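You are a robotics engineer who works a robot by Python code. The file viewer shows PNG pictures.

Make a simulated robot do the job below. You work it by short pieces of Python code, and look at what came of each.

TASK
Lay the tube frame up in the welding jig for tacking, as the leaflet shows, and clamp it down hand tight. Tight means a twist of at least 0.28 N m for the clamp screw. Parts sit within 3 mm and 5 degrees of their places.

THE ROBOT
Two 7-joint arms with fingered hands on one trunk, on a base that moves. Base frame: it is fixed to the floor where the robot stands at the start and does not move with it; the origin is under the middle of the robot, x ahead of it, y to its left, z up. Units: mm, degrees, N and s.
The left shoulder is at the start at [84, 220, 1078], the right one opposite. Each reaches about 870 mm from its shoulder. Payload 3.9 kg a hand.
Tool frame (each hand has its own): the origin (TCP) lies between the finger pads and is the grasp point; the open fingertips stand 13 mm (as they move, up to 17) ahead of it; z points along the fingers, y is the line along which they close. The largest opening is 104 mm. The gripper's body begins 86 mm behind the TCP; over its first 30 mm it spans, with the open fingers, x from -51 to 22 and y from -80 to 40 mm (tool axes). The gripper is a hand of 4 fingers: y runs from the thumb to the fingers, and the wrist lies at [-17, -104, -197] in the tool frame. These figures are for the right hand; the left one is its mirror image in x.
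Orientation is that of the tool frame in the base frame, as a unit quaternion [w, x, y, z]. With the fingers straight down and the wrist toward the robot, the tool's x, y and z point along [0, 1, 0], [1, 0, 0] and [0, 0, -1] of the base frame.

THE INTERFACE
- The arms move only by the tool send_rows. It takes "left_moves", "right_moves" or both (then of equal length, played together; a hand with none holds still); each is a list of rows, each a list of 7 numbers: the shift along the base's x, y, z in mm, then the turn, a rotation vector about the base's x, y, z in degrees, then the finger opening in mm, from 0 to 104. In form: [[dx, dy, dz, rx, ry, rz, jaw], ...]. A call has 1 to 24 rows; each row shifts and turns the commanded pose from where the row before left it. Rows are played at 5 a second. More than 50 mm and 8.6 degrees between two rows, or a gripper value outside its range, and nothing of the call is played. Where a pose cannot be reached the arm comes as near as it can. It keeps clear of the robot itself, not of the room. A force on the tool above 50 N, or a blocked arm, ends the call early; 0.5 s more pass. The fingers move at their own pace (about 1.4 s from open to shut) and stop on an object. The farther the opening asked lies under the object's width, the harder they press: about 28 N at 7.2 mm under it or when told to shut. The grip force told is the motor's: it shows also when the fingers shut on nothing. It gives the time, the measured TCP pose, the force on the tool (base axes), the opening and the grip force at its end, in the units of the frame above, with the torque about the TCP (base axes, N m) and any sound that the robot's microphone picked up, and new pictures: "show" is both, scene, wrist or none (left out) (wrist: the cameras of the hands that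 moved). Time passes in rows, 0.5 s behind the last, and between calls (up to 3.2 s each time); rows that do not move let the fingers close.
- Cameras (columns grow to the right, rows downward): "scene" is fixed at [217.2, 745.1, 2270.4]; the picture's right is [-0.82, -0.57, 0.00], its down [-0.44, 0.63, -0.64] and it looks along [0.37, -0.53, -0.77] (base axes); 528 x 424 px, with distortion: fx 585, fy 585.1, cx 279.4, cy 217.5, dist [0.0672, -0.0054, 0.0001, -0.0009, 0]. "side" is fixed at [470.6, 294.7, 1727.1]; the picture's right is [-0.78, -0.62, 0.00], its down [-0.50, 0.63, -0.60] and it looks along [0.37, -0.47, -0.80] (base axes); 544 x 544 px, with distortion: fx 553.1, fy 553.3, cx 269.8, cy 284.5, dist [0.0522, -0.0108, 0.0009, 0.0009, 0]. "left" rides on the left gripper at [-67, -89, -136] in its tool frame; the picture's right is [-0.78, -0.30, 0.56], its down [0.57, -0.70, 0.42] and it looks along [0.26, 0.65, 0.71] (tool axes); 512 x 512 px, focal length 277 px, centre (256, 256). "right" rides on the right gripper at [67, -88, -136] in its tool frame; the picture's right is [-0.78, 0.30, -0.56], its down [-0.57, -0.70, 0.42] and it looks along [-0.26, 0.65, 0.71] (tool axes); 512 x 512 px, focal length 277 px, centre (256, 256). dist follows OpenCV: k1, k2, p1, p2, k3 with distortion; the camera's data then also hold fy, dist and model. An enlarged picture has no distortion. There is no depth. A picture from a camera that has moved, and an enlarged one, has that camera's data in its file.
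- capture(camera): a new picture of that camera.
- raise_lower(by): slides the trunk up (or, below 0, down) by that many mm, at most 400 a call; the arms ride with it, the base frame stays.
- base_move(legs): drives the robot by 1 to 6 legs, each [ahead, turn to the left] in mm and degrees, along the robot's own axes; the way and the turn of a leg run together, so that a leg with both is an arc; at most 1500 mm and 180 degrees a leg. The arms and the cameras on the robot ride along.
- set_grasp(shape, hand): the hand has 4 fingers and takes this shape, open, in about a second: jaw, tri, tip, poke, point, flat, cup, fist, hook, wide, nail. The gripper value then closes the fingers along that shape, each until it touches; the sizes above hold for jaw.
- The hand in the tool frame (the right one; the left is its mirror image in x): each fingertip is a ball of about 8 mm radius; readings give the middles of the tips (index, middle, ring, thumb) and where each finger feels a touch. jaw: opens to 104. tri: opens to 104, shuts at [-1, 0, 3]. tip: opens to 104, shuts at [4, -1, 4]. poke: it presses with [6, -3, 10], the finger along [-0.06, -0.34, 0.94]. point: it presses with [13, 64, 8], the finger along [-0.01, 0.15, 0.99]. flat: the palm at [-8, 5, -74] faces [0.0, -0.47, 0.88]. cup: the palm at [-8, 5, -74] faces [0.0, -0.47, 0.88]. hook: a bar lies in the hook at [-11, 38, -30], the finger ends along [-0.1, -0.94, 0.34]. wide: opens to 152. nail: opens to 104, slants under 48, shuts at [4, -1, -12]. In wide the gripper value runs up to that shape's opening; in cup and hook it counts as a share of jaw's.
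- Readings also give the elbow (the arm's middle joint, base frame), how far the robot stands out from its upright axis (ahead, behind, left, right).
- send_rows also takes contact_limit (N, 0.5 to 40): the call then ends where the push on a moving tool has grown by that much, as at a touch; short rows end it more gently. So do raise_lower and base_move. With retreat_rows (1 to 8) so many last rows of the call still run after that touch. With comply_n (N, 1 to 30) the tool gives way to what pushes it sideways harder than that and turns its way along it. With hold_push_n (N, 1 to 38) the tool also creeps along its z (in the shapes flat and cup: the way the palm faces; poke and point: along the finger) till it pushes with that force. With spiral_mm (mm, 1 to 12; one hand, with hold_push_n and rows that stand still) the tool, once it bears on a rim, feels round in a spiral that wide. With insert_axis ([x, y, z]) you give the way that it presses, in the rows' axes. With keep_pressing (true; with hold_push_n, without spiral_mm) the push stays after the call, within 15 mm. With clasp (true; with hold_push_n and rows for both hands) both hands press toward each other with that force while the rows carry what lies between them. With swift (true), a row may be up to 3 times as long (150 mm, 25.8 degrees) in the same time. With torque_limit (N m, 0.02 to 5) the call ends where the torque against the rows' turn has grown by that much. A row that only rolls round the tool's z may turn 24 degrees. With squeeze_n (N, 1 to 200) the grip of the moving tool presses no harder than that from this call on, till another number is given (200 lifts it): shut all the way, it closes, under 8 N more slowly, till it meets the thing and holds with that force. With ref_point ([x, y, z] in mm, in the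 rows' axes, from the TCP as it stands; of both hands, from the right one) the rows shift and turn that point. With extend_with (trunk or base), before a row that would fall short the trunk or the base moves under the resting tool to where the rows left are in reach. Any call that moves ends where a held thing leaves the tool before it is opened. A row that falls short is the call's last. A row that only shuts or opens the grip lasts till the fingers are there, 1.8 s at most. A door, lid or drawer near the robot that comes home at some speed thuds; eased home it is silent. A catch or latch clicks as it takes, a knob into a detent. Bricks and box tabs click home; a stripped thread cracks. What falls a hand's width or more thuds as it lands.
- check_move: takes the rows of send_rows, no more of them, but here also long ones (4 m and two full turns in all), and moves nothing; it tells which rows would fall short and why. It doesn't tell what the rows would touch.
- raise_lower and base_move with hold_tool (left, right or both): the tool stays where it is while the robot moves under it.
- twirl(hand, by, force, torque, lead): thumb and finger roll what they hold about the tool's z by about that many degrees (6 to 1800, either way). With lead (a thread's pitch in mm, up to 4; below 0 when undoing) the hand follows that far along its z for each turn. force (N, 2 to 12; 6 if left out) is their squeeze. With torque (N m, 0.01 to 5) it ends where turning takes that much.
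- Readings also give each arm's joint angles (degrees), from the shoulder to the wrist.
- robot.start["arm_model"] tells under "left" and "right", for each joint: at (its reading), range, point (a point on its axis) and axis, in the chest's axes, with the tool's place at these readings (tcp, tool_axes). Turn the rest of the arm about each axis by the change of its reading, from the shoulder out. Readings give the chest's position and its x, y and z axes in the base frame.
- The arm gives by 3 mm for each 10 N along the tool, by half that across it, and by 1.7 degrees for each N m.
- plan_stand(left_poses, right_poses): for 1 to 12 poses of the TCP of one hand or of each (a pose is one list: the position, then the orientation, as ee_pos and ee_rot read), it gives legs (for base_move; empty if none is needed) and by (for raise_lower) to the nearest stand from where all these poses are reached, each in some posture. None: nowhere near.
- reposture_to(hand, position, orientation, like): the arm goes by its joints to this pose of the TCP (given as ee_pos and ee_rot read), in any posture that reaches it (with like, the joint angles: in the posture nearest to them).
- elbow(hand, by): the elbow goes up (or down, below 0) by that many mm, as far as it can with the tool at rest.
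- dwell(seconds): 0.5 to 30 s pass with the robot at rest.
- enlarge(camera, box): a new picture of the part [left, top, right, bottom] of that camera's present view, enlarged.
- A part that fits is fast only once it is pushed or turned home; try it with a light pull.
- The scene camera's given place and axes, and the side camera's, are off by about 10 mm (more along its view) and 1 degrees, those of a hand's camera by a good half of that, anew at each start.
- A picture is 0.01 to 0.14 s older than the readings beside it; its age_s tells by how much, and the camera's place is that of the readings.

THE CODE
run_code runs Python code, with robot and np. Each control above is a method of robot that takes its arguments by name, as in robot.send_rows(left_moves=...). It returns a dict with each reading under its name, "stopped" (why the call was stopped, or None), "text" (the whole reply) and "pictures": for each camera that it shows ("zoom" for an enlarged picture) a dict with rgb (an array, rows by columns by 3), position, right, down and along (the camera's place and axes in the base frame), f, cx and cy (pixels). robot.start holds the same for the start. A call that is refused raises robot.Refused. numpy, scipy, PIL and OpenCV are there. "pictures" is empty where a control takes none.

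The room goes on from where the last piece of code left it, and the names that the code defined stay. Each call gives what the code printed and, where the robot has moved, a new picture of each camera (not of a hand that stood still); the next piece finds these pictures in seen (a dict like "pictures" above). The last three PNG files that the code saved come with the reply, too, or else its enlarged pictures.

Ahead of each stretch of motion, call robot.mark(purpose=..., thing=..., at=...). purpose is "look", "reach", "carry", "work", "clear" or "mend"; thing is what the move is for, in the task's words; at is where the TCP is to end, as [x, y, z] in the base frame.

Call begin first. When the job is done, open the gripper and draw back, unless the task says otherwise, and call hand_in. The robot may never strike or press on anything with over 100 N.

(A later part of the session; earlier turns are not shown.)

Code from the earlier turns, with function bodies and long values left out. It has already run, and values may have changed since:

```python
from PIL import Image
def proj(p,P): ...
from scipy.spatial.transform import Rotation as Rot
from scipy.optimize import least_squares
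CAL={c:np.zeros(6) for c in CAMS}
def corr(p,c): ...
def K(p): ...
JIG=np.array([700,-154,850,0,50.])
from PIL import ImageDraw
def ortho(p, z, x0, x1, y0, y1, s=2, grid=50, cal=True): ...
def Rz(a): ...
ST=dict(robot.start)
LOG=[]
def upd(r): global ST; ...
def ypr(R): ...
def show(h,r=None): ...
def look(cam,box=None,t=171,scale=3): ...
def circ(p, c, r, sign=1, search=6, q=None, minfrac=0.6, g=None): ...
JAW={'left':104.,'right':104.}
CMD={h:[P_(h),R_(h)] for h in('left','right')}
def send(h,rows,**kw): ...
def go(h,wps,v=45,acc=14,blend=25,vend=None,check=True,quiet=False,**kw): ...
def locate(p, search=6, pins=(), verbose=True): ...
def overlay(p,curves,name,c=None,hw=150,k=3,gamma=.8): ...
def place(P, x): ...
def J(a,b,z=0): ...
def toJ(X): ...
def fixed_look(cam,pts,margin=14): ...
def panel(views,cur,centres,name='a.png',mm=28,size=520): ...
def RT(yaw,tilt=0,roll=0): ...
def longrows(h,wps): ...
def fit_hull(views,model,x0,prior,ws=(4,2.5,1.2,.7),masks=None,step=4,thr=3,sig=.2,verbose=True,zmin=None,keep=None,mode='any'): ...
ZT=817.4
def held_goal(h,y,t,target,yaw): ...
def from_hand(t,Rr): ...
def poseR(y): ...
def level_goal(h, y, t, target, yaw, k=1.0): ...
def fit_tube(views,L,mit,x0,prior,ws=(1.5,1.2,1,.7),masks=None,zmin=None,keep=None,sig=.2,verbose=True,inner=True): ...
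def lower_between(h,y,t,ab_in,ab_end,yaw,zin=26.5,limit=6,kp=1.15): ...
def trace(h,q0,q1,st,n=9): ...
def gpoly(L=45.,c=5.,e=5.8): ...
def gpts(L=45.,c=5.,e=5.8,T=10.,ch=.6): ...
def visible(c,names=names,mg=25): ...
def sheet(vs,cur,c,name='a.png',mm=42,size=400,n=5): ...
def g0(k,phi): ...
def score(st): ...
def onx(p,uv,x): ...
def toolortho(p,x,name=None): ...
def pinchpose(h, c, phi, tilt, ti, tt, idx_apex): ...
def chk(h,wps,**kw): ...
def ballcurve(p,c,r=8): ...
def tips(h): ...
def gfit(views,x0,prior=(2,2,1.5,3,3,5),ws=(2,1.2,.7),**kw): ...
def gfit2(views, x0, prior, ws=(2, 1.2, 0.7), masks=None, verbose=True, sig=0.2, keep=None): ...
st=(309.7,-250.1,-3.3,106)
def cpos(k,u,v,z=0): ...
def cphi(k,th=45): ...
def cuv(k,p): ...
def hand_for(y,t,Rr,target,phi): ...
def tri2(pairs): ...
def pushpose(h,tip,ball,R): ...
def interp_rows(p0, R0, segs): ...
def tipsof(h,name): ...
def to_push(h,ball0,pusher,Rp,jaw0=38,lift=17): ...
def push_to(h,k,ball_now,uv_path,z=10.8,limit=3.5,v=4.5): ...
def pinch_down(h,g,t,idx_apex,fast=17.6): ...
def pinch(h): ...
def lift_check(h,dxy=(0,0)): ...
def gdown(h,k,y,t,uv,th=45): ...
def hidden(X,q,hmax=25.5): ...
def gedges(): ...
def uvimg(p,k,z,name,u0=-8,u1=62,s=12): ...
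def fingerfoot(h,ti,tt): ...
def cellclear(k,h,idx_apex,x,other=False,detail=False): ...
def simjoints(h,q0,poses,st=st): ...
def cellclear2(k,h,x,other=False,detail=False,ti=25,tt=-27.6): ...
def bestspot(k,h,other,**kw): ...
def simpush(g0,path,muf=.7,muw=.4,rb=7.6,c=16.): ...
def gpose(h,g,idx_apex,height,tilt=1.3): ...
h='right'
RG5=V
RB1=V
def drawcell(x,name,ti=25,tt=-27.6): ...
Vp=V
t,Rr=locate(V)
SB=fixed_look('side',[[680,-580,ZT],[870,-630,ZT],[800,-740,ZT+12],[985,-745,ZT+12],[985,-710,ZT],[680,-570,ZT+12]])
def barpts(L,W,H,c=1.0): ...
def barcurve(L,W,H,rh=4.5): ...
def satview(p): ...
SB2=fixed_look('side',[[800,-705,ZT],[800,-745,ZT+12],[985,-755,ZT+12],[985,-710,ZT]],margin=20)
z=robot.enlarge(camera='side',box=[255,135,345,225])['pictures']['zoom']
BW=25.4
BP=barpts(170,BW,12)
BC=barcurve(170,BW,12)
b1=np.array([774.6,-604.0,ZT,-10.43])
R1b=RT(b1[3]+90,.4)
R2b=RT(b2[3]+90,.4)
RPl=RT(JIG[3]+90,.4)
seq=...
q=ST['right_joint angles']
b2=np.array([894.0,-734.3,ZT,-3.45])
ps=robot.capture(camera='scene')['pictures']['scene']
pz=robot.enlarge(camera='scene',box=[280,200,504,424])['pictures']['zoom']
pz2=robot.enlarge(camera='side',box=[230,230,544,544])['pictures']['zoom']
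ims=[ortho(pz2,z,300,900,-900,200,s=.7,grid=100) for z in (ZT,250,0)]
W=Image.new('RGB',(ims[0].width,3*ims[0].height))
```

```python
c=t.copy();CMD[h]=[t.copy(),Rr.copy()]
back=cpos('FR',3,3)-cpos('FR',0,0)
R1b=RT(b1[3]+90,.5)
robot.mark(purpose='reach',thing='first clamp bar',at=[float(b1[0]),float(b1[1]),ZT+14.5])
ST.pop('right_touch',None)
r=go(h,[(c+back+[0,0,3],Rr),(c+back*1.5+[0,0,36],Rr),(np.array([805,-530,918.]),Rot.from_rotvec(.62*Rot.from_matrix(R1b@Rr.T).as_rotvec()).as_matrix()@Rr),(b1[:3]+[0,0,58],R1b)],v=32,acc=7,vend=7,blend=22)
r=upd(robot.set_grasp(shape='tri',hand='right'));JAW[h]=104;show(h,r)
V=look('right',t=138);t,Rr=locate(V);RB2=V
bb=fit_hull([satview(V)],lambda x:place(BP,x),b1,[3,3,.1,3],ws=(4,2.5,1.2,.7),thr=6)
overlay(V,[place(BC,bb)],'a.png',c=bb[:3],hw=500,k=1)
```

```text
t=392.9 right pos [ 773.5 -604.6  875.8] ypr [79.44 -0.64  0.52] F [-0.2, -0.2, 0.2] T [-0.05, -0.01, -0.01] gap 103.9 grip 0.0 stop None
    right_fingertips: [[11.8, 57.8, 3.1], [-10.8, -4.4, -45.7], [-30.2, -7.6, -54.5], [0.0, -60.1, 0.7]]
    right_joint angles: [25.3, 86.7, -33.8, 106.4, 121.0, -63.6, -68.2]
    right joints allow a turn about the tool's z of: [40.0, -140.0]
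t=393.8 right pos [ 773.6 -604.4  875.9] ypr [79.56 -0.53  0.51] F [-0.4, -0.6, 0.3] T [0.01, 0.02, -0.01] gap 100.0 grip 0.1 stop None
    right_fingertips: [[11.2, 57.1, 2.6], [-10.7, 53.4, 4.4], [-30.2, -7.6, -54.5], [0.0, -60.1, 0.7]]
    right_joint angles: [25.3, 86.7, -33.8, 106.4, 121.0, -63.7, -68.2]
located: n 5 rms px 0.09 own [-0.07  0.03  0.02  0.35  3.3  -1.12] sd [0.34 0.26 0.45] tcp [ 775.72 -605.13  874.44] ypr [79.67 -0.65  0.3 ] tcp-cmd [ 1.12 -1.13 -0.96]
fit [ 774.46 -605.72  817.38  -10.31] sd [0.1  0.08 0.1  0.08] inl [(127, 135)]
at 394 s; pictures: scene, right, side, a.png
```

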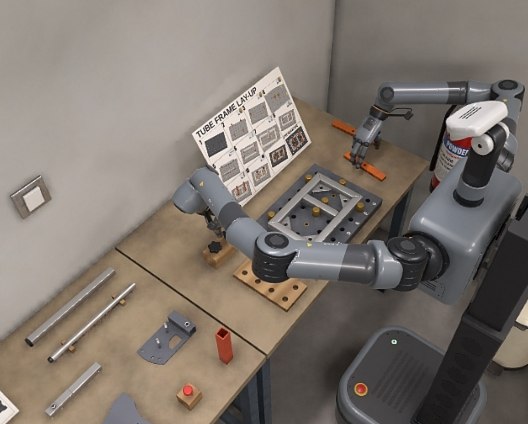

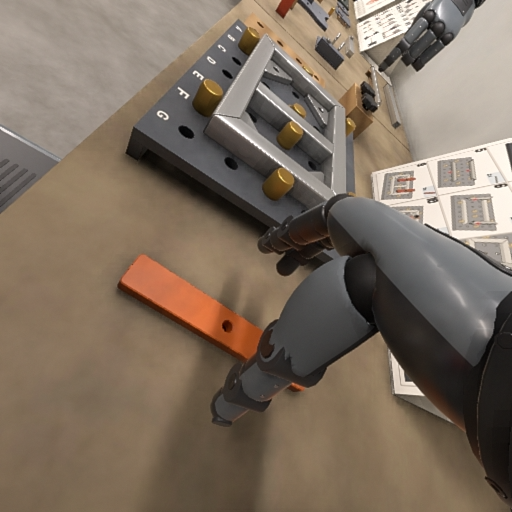

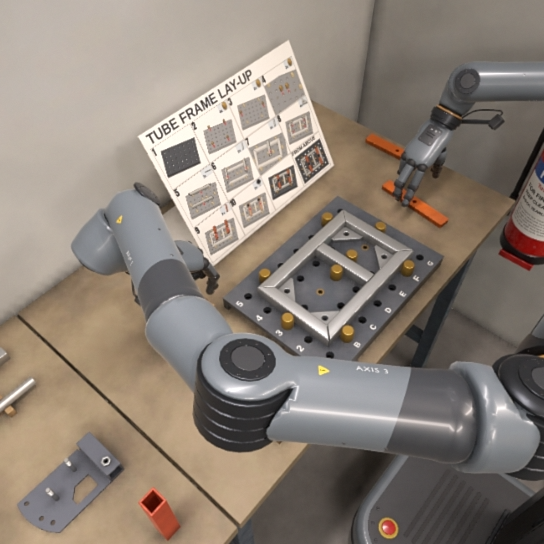

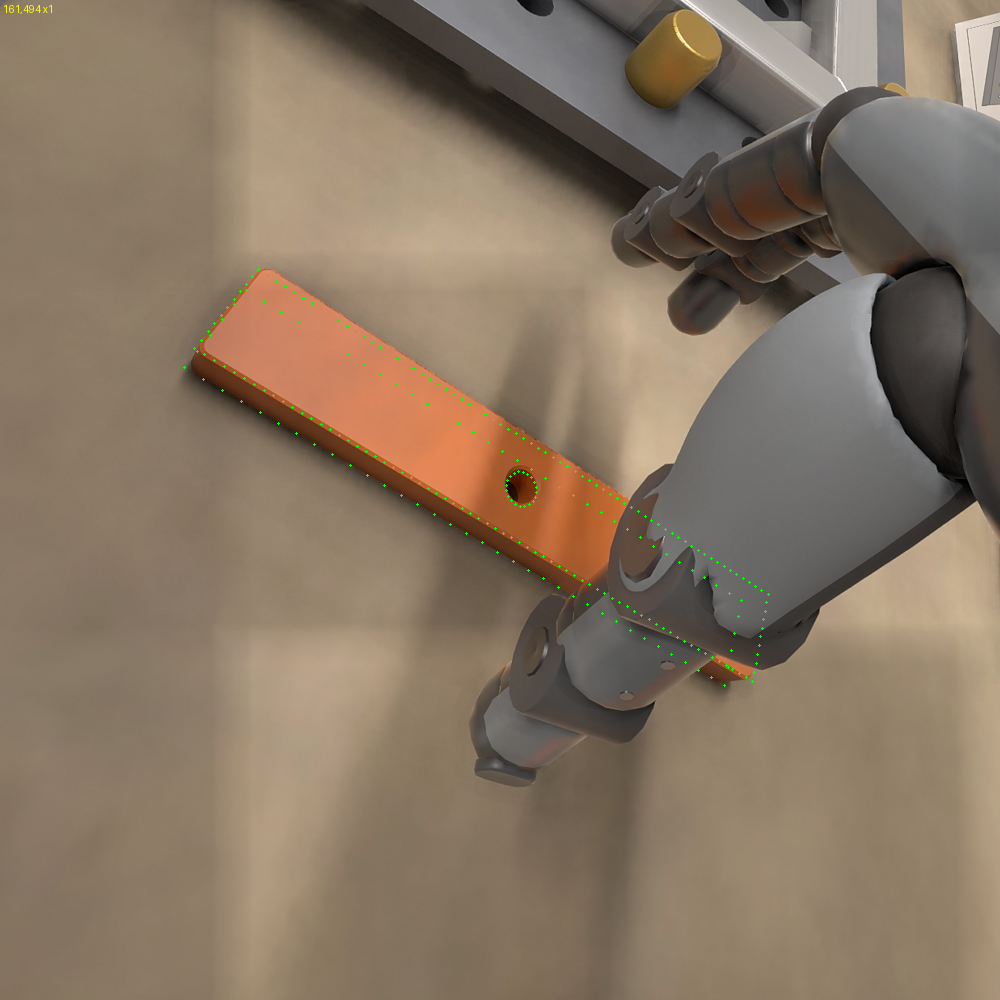

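```python
o=circ(V,[774.5,-605,ZT+11.7],4.8,search=3,minfrac=.3);print(o)
bb=np.array([774.6,-604.9,ZT,-10.38])
Rg=RT(bb[3]+90,.5);e=bb[:3]+Rg@np.array([.5,.8,0]);e[2]=ZT
CMD[h]=[t.copy(),Rr.copy()]
rows=interp_rows(t,Rr,[(e+[0,0,34],Rg,36,[.6,1,1.2,1.2]),(e+[0,0,18],Rg,36,[1.3,1.1,.8,.5])])
r=send(h,rows);show(h,r)
r=go(h,[(e+[0,0,12.5],Rg)],v=.8,acc=1,contact_limit=2.5)
V=look('right',t=138);t,Rr=locate(V);print('height',t[2]-ZT)
tp=tips(h);panel([V],[place(BC,bb)]+[ballcurve(V,t+Rr@tp[i]) for i in (0,1,3)],[bb[:3]+[0,0,12]],mm=60,size=900)
```

```text
(array([ 774.33247496, -604.85462009,  829.1       ]), np.float64(4.555260126099558), np.float64(0.8611111111111112))
t=395.9 right pos [ 772.5 -602.3  838.5] ypr [79.67 -0.22  0.13] F [0.3, -0.5, 1.4] T [0.02, -0.01, -0.04] gap 36.8 grip 0.1 stop None
    right_fingertips: [[8.9, 25.7, 3.6], [-10.8, 26.0, 3.8], [-30.2, -7.6, -54.5], [0.3, -27.2, 2.6]]
    right_joint angles: [23.7, 83.1, -36.1, 104.9, 117.0, -61.1, -69.6]
    right joints allow a turn about the tool's z of: [40.0, -140.0]
t=397.7 right pos [ 771.7 -603.8  832.7] ypr [79.67 -0.1   0.12] F [0.1, -0.2, 1.1] T [0.0, 0.02, -0.02] gap 37.0 grip 0.1 stop None
    right_fingertips: [[8.9, 25.7, 3.6], [-10.8, 26.0, 3.8], [-30.2, -7.6, -54.5], [0.3, -27.2, 2.6]]
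    right_touch: [-, -, -, [4.7, -30.6, 12.5]]
    right_joint angles: [23.5, 82.7, -36.3, 104.6, 116.6, -60.9, -69.9]
    right joints allow a turn about the tool's z of: [40.0, -140.0]
located: n 4 rms px 0.18 own [-0.05  0.   -0.02  0.01  1.94 -0.76] sd [0.29 0.25 0.63] tcp [ 774.   -602.63  830.93] ypr [79.68 -0.37  0.06] tcp-cmd [-0.25  1.39  1.03]
height 13.529175765259652
at 398 s; pictures: scene, right, side, a.png
```

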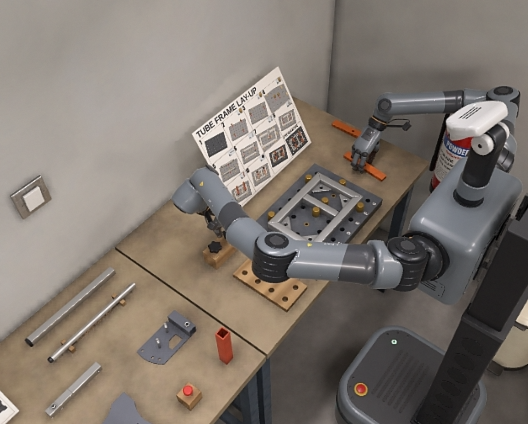

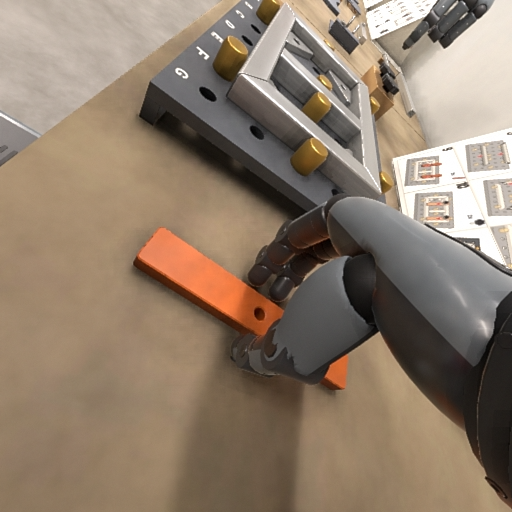

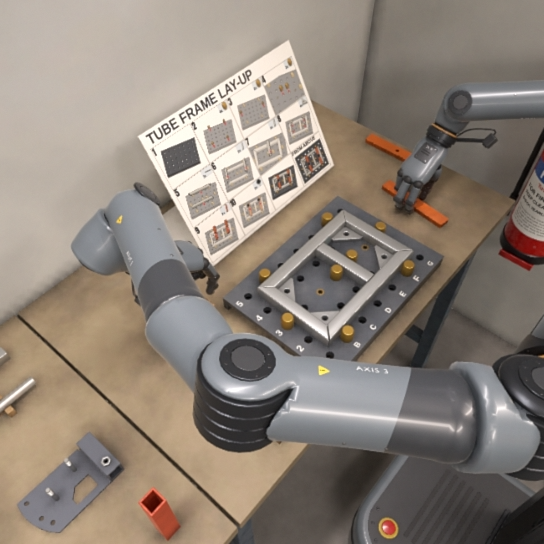

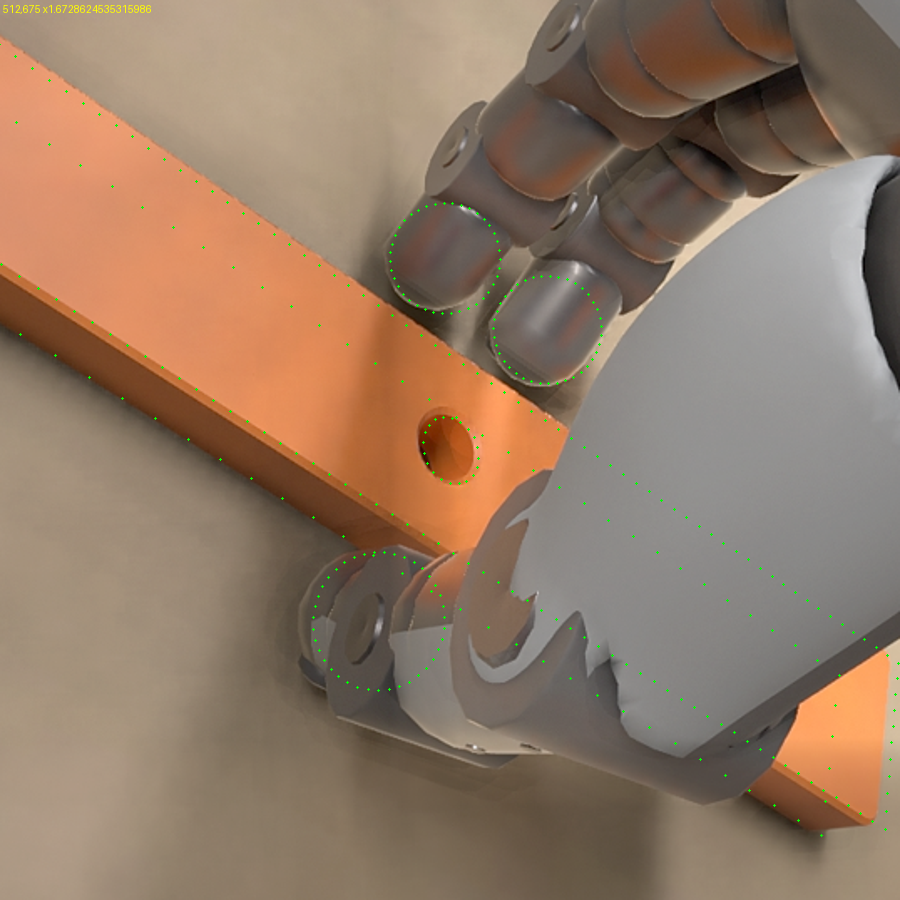

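```python
ST.pop('right_touch',None)
r=send(h,[[0,0,0,0,0,0,0]],squeeze_n=12);show(h,r)
V0=look('right',t=138);t0,Rr0=locate(V0)
y0=fit_hull([satview(V0)],lambda x:place(BP,x),bb,[3,3,.1,3],ws=(4,2.5,1.2,.7),thr=6)
print(circ(V0,y0[:3]+[0,0,11.7],4.6,search=3,minfrac=.3))
robot.mark(purpose='carry',thing='first clamp bar',at=[float(v) for v in J(100,100,39)])
ST.pop('right_touch',None)
r=send(h,[[0,0,4,0,0,0,0],[0,0,7,0,0,0,0],[0,0,7,0,0,0,0]]);show(h,r)
V=look('right',t=138);t,Rr=locate(V)
W=Image.new('RGB',(1600,800))
for i,p in enumerate((V0,V)): W.paste(Image.fromarray((255*(p['rgb']/255.)**.7).astype(np.uint8)).crop((350,550,1150,1350)),(800*i,0))
d=ImageDraw.Draw(W)
for i in range(2):
    for k in range(0,800,100): d.line([800*i+k,0,800*i+k,800],fill=(0,255,255));d.line([800*i,k,800*i+800,k],fill=(0,255,255))
W.save('a.png')
```

```text
t=398.8 right pos [ 771.3 -604.1  832.9] ypr [79.67 -0.1   0.12] F [-0.6, -0.8, 2.1] T [-0.03, 0.05, 0.02] gap 24.5 grip 11.8 stop None
    right_mean force: [-0.42, -0.03, 1.28]
    right_fingertips: [[8.0, 19.3, 4.1], [-11.4, 18.7, 4.4], [-29.0, -6.5, -56.4], [-0.2, -20.6, 3.1]]
    right_touch: [[9.6, 12.9, 4.4], [-11.1, 12.4, 4.2], -, [0.9, -16.5, 4.8]]
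    right_joint angles: [23.5, 82.8, -36.3, 104.6, 116.7, -61.0, -70.0]
    right joints allow a turn about the tool's z of: [40.0, -140.0]
located: n 4 rms px 0.15 own [ 0.05 -0.02 -0.09  1.14  2.49 -0.42] sd [0.29 0.25 0.61] tcp [ 773.62 -603.99  831.26] ypr [79.67 -0.3  -0.01] tcp-cmd [-0.63  0.03  1.36]
fit [ 774.13 -606.26  817.36  -10.59] sd [0.08 0.08 0.08 0.08] inl [(150, 162)]
(array([ 773.87545434, -605.40978538,  829.05826879]), np.float64(4.556394553124035), np.float64(0.7777777777777778))
t=399.9 right pos [ 771.5 -603.6  850.1] ypr [79.67 -0.22  0.13] F [-0.2, 0.3, -3.9] T [-0.04, 0.01, 0.02] gap 23.1 grip 12.1 stop None
    right_fingertips: [[8.0, 19.3, 4.1], [-11.5, 17.3, 4.0], [-29.7, -5.7, -63.3], [-0.2, -20.6, 3.1]]
    right_touch: [[9.5, 13.1, 4.0], [-10.3, 12.9, 3.8], -, [0.3, -14.3, 3.5]]
    right_joint angles: [23.7, 84.5, -34.8, 106.0, 118.1, -61.9, -69.0]
    right joints allow a turn about the tool's z of: [40.0, -140.0]
located: n 4 rms px 0.15 own [ 0.03  0.02 -0.03  0.77  1.29 -1.13] sd [0.32 0.25 0.65] tcp [ 774.1  -603.39  848.65] ypr [79.7  -0.36  0.09] tcp-cmd [-0.16  0.63  0.75]
at 400 s; pictures: scene, right, side, a.png
```

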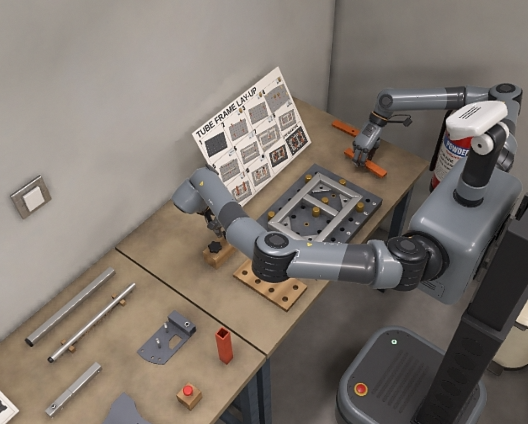

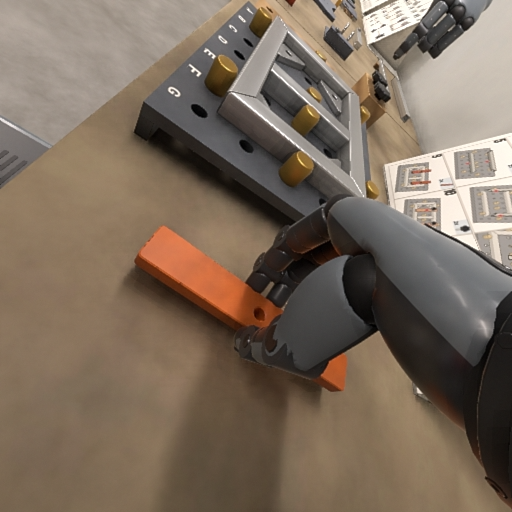

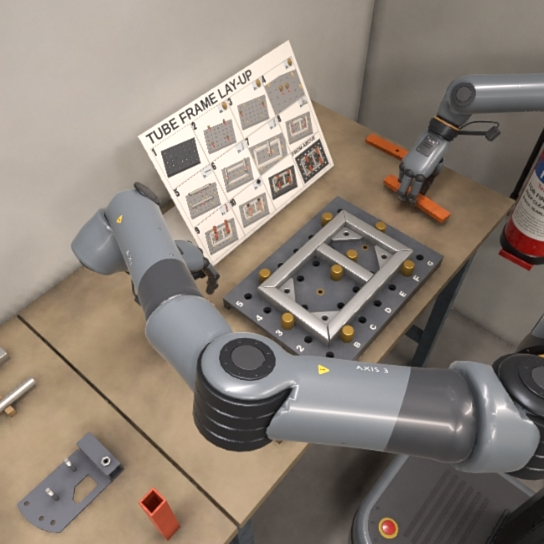

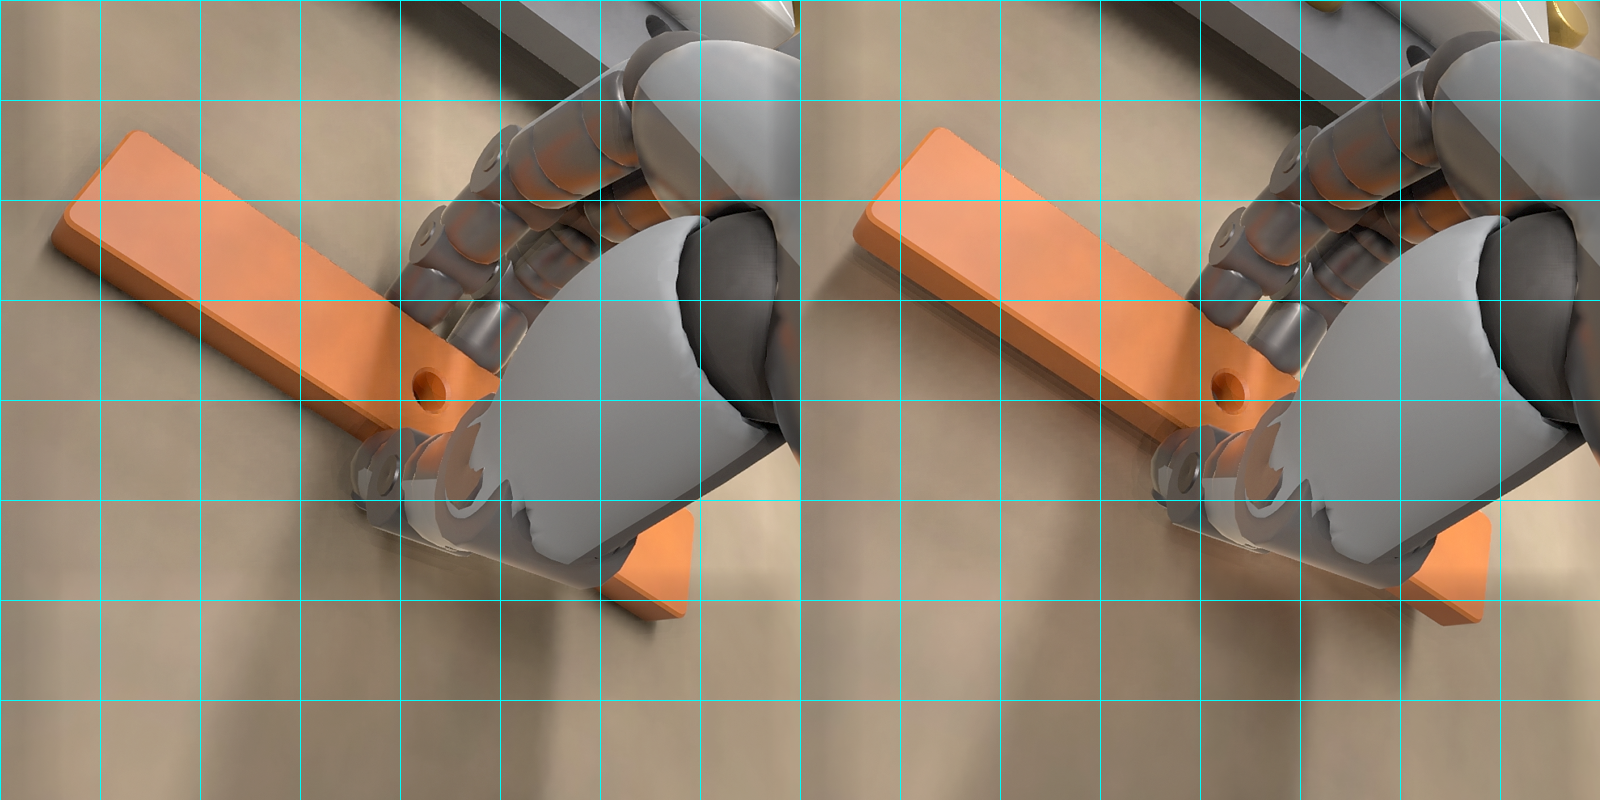

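```python
hole0=np.array([773.88,-605.41,ZT]);y0=np.r_[hole0,-10.55]
tube_t=Rr0.T@(hole0-t0);tube_R=Rr0.T@Rz(y0[3]);print(tube_t)
y=from_hand(t,Rr);CMD[h]=[t.copy(),Rr.copy()]
eH,RH=hand_for(y,t,Rr,J(100,100,25+11),JIG[3])
ST.pop('right_touch',None)
r=go(h,[(np.r_[t[0],t[1]+25,eH[2]+8],),(eH+[0,-40,8],RH),(eH,)],v=38,acc=8,vend=5,blend=32)
V=look('right',t=138);t,Rr=locate(V);x0=from_hand(t,Rr);print(x0,toJ(x0[:3]))
y=fit_hull([satview(V)],lambda x:place(BP,x),x0,[1.5,1.5,.6,2,2,.5],ws=(3,2,1.2,.7),thr=6)
o=circ(V,x0[:3]+[0,0,11.7],4.6,search=3,minfrac=.3);print(o,toJ(o[0]))
SS=fixed_look('side',[J(a,b,z) for a in(0,200) for b in (70,130) for z in (0,50)])
overlay(V,[place(BC,y)],'a.png',c=y[:3],hw=450,k=1.1)
overlay(SS,[place(BC,y)],'b.png',c=y[:3],hw=350,k=1.3)
```

```text
[-0.51093187 -1.42247247 13.84818756]
t=403.8 right pos [ 788.  -256.1  900.5] ypr [86.91 -0.57  0.02] F [-0.1, -0.2, -3.4] T [0.0, 0.0, -0.02] gap 22.9 grip 12.4 stop None
    right_fingertips: [[8.0, 19.3, 4.1], [-11.5, 17.3, 4.0], [-29.9, -5.1, -64.6], [-0.2, -20.6, 3.1]]
    right_touch: [[9.3, 13.2, 3.7], [-10.9, 13.3, 4.4], -, [-0.1, -14.7, 2.6]]
    right_joint angles: [53.0, 47.3, -56.5, 115.7, 82.8, -61.3, -20.0]
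    right joints allow a turn about the tool's z of: [110.0, -170.0]
located: n 9 rms px 0.12 own [ 0.02  0.03 -0.02  0.3   2.31 -0.94] sd [0.21 0.17 0.08] tcp [ 791.72 -255.85  899.12] ypr [86.9  -0.67 -0.09] tcp-cmd [-0.12 -1.03 -0.12]
[ 792.18840714 -257.13321513  885.26174058   -3.32276913   -0.08434077    0.37035608] [ 99.98490002 100.96631858  35.87079832]
fit [ 792.58 -258.51  885.68   -3.84    1.27    0.58] sd [0.1  0.29 0.54 0.23 0.43 0.46] inl [(150, 217)]
(array([ 791.86270853, -257.81255703,  896.96174058]), np.float64(4.501963995540491), np.float64(0.7361111111111112)) [ 99.6987255  101.6632326   47.57079832]
at 404 s; pictures: scene, right, side, a.png, b.png
```

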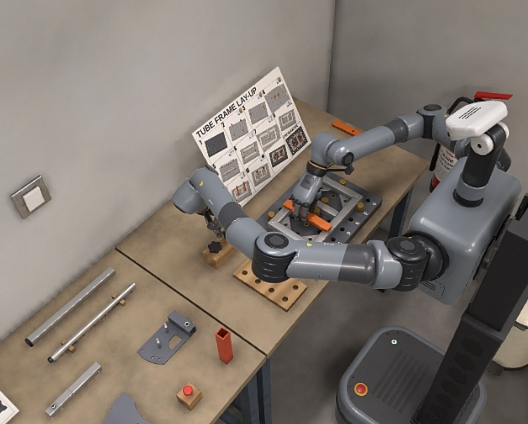

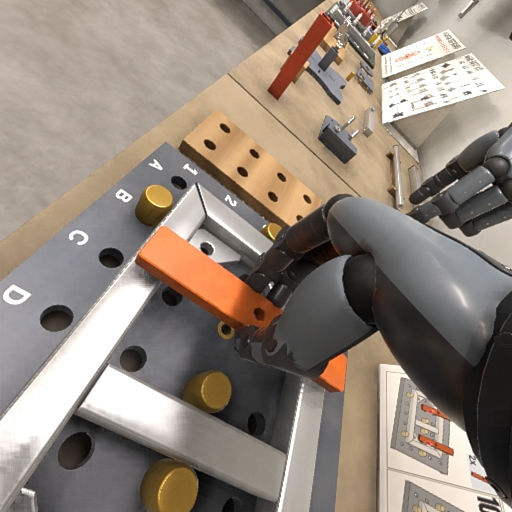

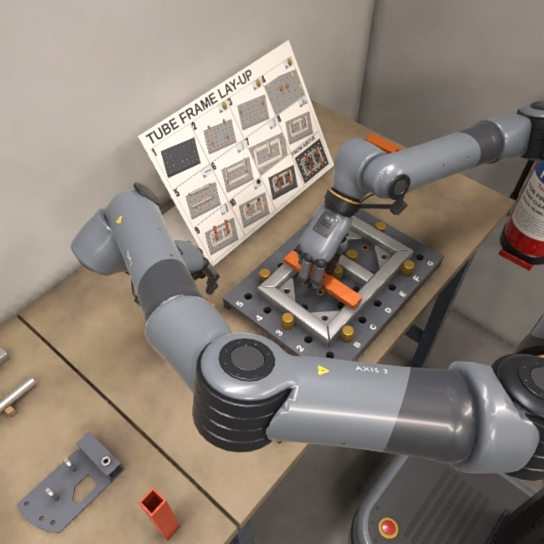

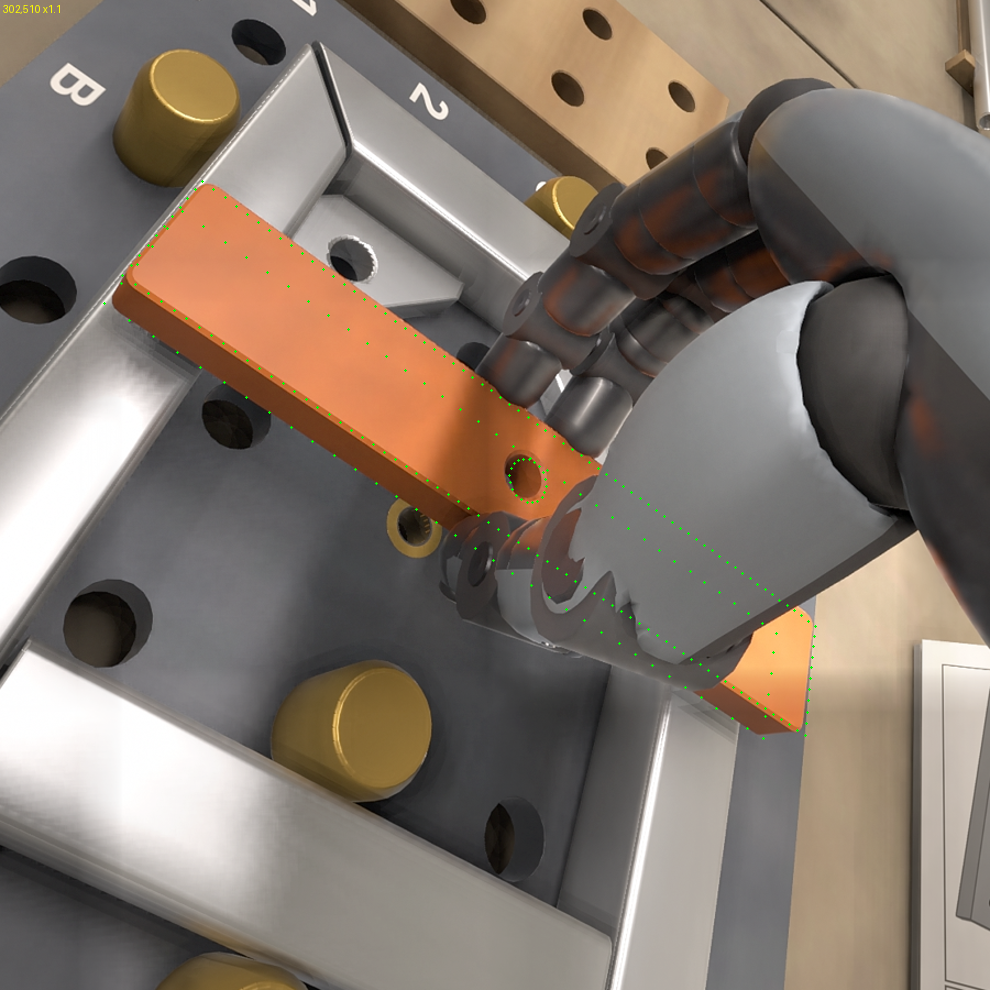

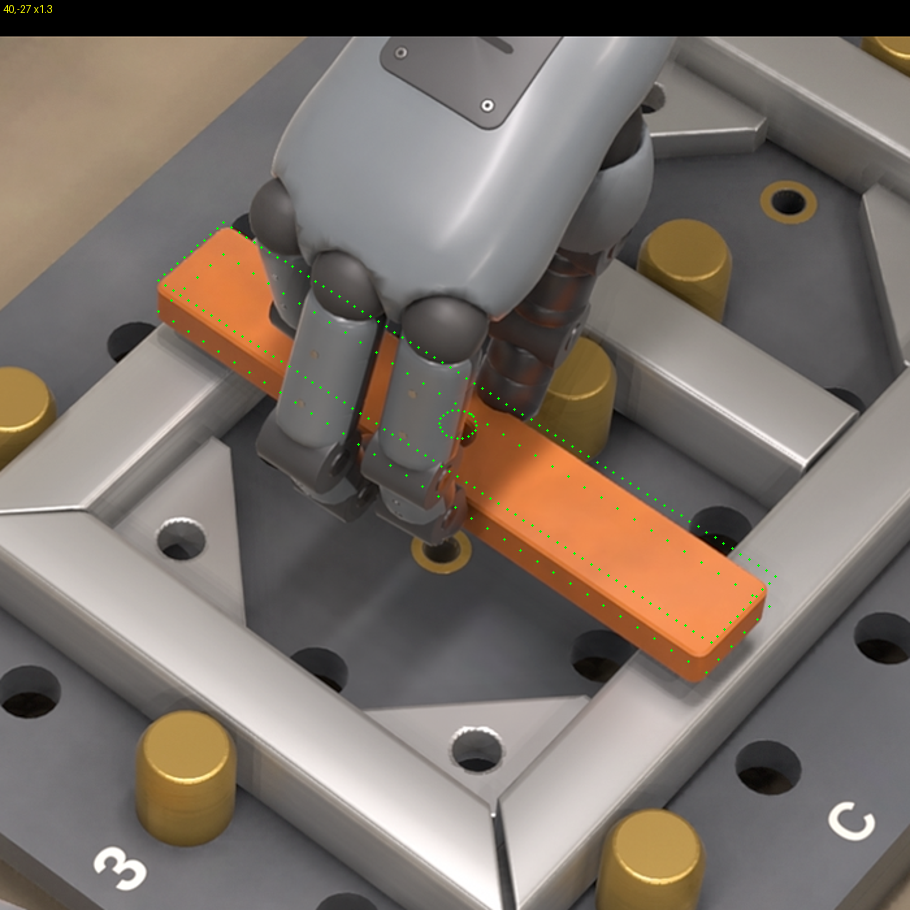

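```python
def local_cal(p,pts,r=8.0,prior=(.3,.3,.3,2,2,2)):
    p['own']=0*CAL[p['cam']];q=K(p);M=[]
    for c,rr,sg in pts:
        o=circ(p,c,rr,sign=sg,search=2,minfrac=.55)
        if o is not None: M.append((c,proj(q,o[0]),o))
    def f(d):
        q2=corr(p,CAL[p['cam']]+d);return np.r_[np.concatenate([(proj(q2,c)-uv)/.4 for c,uv,_ in M]),d/np.array(prior)]
    s=least_squares(f,np.zeros(6),loss='soft_l1');p['own']=s.x
    print('local n',len(M),'own',s.x.round(2),'rms px',(np.sqrt(np.mean(s.fun[:-6]**2))*.4).round(2),'shift',np.mean([toJ(o[0])-toJ(c) for c,_,o in M],0).round(2))
HP=[(J(a,b,0),8.2,1) for a in range(0,201,50) for b in range(0,301,50)]
print([(np.round(toJ(o[0]),1),round(o[1],2)) for o in (circ(SS,c,8.2,search=2) for c,_,_ in HP) if o is not None])
local_cal(SS,HP)
for nm,p in (('side',SS),('right',V)):
    for ab in ((100,100),(100,250)):
        for rr,sg in ((7.0,-1),(4.0,1)):
            o=circ(p,J(*ab,0),rr,sign=sg,search=2,minfrac=.3)
            if o is not None: print(nm,ab,toJ(o[0]).round(2),round(o[1],2),round(o[2],2))
yy=fit_hull([satview(V),satview(SS)],lambda x:place(barpts(x[6],x[7],12),x[:6]),np.r_[x0,170,25.4],[1.5,1.5,1,2,2,1,.5,.7],ws=(3,2,1.2,.7),thr=6)
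print(toJ(yy[:3]))
BC2=barcurve(yy[6],yy[7],12)
overlay(V,[place(BC2,yy[:6])],'a.png',c=y[:3],hw=450,k=1.1)
overlay(SS,[place(BC2,yy[:6])],'b.png',c=y[:3],hw=350,k=1.3)
```

```text
[(array([ -0.1, 100. ,   0. ]), np.float64(7.91)), (array([ -0., 150.,   0.]), np.float64(7.89)), (array([50. , -0.1,  0. ]), np.float64(7.92)), (array([150. ,  -0.1,   0. ]), np.float64(7.9))]
local n 5 own [-0.02  0.01  0.02 -0.09 -0.41  0.73] rms px 0.12 shift [ 0.   -0.01  0.  ]
side (100, 100) [ 99.98 100.02   0.  ] 7.54 0.72
side (100, 100) [100.05 100.13   0.  ] 4.73 0.74
side (100, 250) [ 99.97 249.93   0.  ] 7.52 1.0
side (100, 250) [ 99.96 249.87   0.  ] 4.45 1.0
right (100, 100) [100.02  99.91   0.  ] 7.55 0.68
right (100, 100) [100.09 100.02   0.  ] 4.62 0.78
Traceback (most recent call last):
  File "code187", line 18, in <module>
    yy=fit_hull([satview(V),satview(SS)],lambda x:place(barpts(x[6],x[7],12),x[:6]),np.r_[x0,170,25.4],[1.5,1.5,1,2,2,1,.5,.7],ws=(3,2,1.2,.7),thr=6)
  File "code55", line 3, in fit_hull
    if masks is None: masks=[handmask(p) if 'tcp' in p else None for p in views]
                             ~~~~~~~~^^^
  File "code43", line 4, in handmask
    poly=(HP-256)/277
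          ~~^~~~
TypeError: unsupported operand type(s) for -: 'list' and 'int'
at 404 s; pictures: none, as the robot has not moved
```

```python
GRIDP=HP
HP=np.array([(-5,272),(88,216),(160,188),(184,190),(232,218),(270,266),(272,290),(248,304),(240,300),(238,312),(262,326),(286,332),(287,360),(246,379),(198,385),(135,334),(50,434),(-5,512)],float)
def oview(p):
    q=dict(p);a=p['rgb'].astype(float)+4;s=np.clip(((a[...,0]-a[...,1])/(a[...,0]+a[...,1])-.03)*1500,0,255).astype(np.uint8);q['rgb']=np.stack([s]*3,-1);return q
yy=fit_hull([oview(V),oview(SS)],lambda x:place(barpts(x[6],x[7],12),x[:6]),np.r_[x0,170,25.4],[1.5,1.5,1,2,2,1,.5,.7],ws=(3,2,1.2,.7),thr=6)
print(toJ(yy[:3]))
BC2=barcurve(yy[6],yy[7],12)
overlay(V,[place(BC2,yy[:6])],'a.png',c=y[:3],hw=450,k=1.1)
overlay(SS,[place(BC2,yy[:6])],'b.png',c=y[:3],hw=350,k=1.3)
o=circ(V,yy[:3]+[0,0,11.7],4.6,search=3,minfrac=.3);print(o,toJ(o[0]))
```

```text
fit [ 792.45 -257.01  884.9    -4.33    0.23   -1.2   169.89   28.47] sd [0.09 0.07 0.07 0.05 0.07 0.49 0.18 0.08] inl [(212, 231), (198, 238)]
[100.24196837 100.82439768  35.51173758]
(array([ 792.05992853, -257.59372122,  896.60267985]), np.float64(4.507948114510053), np.float64(0.75)) [ 99.88306151 101.43343905  47.21173758]
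at 404 s; pictures: a.png, b.png
```

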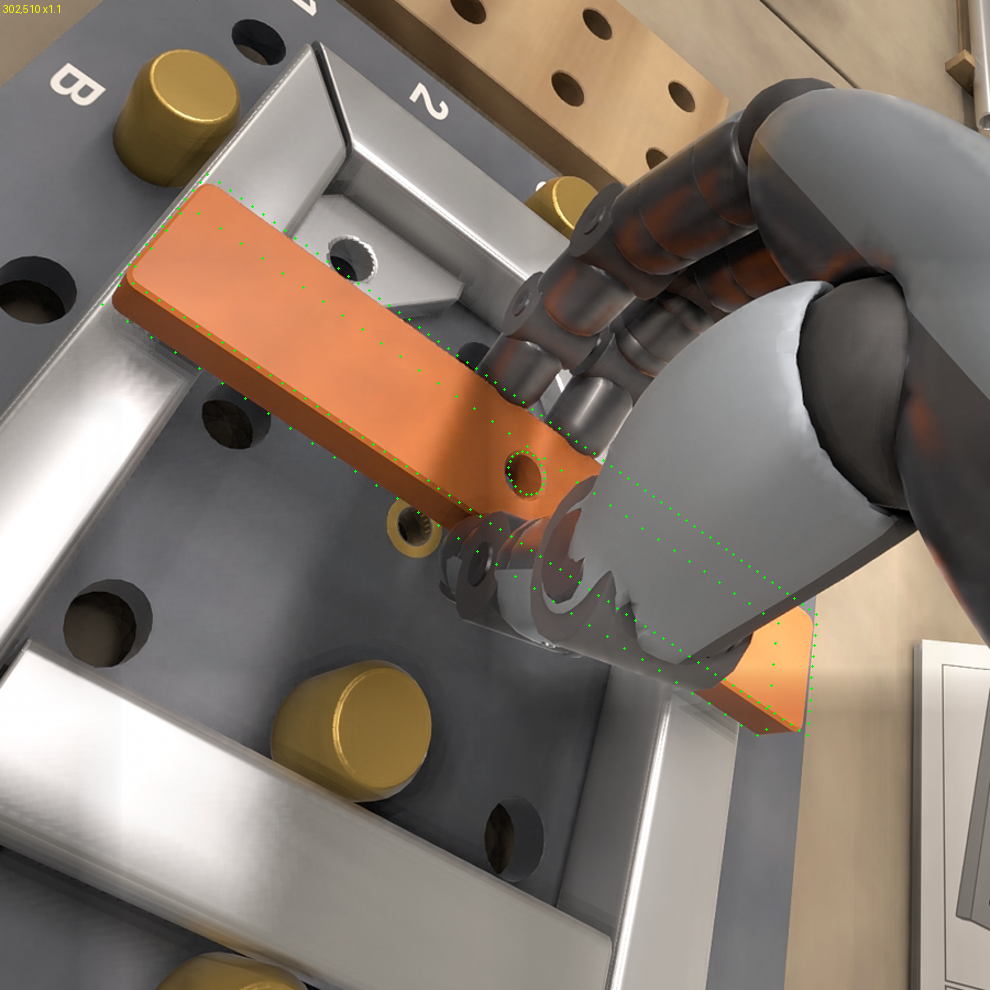

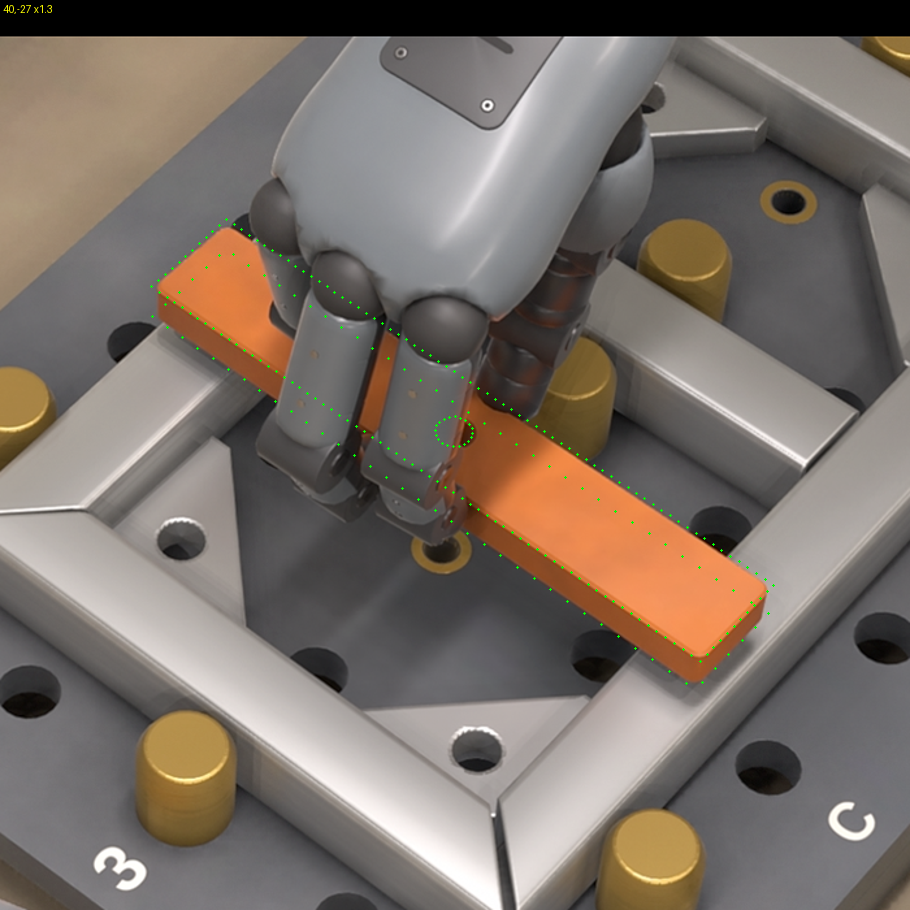

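```python
yy=fit_hull([V,SS],lambda x:place(barpts(x[6],x[7],12),x[:6]),np.r_[yy[:6],170,25.4],[1.5,1.5,1,2,2,1,.5,.7],ws=(1.5,1.0,.6),thr=3)
o=circ(V,yy[:3]+[0,0,11.7],4.6,search=3,minfrac=.3);print(toJ(yy[:3]),toJ(o[0]))
y=np.r_[(yy[:2]+o[0][:2])/2,yy[2],yy[3],yy[4],0]
CMD[h]=[t.copy(),Rr.copy()]
e,Rg=level_goal(h,y,t,J(100,100,25),JIG[3],0);print(e-t,ypr(Rg))
ST.pop('right_touch',None)
go(h,[(e+[0,0,2.5],Rg)],v=4,acc=2.5,vend=1.5,quiet=True)
r=go(h,[(e-[0,0,2.2],Rg)],v=.9,acc=1,contact_limit=4)
V=look('right',t=138);t,Rr=locate(V)
o=circ(V,J(100,100,36.7),4.6,search=3,minfrac=.3);print(toJ(o[0]),o[1:])
SS=fixed_look('side',[J(a,b,z) for a in(0,200) for b in (70,130) for z in (0,50)]);local_cal(SS,GRIDP)
yy=fit_hull([V,SS],lambda x:place(barpts(170,25,12),x[:6]),np.r_[J(100,100,25),JIG[3],0,0],[1.5,1.5,1,2,2,1],ws=(2,1.5,1.0,.6),thr=3);print(toJ(yy[:3]))
BC2=barcurve(170,25,12)
overlay(V,[place(BC2,yy[:6])],'a.png',c=yy[:3],hw=450,k=1.1)
overlay(SS,[place(BC2,yy[:6])],'b.png',c=yy[:3],hw=350,k=1.3)
```

```text
fit [ 792.49 -256.96  884.73   -4.37    0.34   -0.17  169.69   27.83] sd [0.08 0.06 0.06 0.04 0.07 0.45 0.16 0.07] inl [(219, 234), (203, 229)]
[100.27244897 100.77244021  35.34122809] [ 99.96755479 101.32375773  47.04122809]
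[ -0.08509734   1.04129255 -10.34122809] [87.98390611 -0.66980938 -0.09151126]
t=406.6 right pos [ 789.6 -253.   889.8] ypr [87.82 -0.57 -0.1 ] F [0.0, 0.5, -2.6] T [0.0, 0.02, 0.0] gap 22.8 grip 11.7 stop stopped in row 6 (right hand): the force on the tool changed by as much as was asked; the commanded pose now lies on the row's line, as far along as the tool got
    right_fingertips: [[8.3, 19.2, 4.1], [-11.5, 17.3, 4.0], [-29.9, -5.1, -64.6], [-0.3, -21.1, 3.0]]
    right_touch: [[7.8, 13.3, 3.8], [-10.8, 12.9, 4.1], -, [-0.3, -14.7, 3.5]]
    right_joint angles: [52.6, 46.3, -57.3, 114.5, 82.5, -60.9, -21.5]
    right joints allow a turn about the tool's z of: [160.0, -170.0]
    stopped in row 6 (right hand): the force on the tool changed by as much as was asked; the commanded pose now lies on the row's line, as far along as the tool got
located: n 9 rms px 0.13 own [ 0.    0.03 -0.01  0.32  3.   -1.61] sd [0.2  0.15 0.08] tcp [ 791.98 -253.42  889.02] ypr [87.77 -0.68 -0.08] tcp-cmd [ 2.38 -0.42 -0.78]
[100.46082885  98.64583867  36.7       ] (np.float64(4.554137097980606), np.float64(0.8333333333333334))
local n 7 own [ 0.02  0.05  0.02 -0.74  0.39  1.03] rms px 0.16 shift [ 0.05 -0.07  0.  ]
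fit [ 792.39 -255.95  874.93   -2.74   -0.2     0.46] sd [0.09 0.09 0.08 0.06 0.08 0.73] inl [(162, 166), (100, 139)]
[100.11382907  99.76882571  25.54037089]
at 407 s; pictures: scene, right, side, a.png, b.png
```

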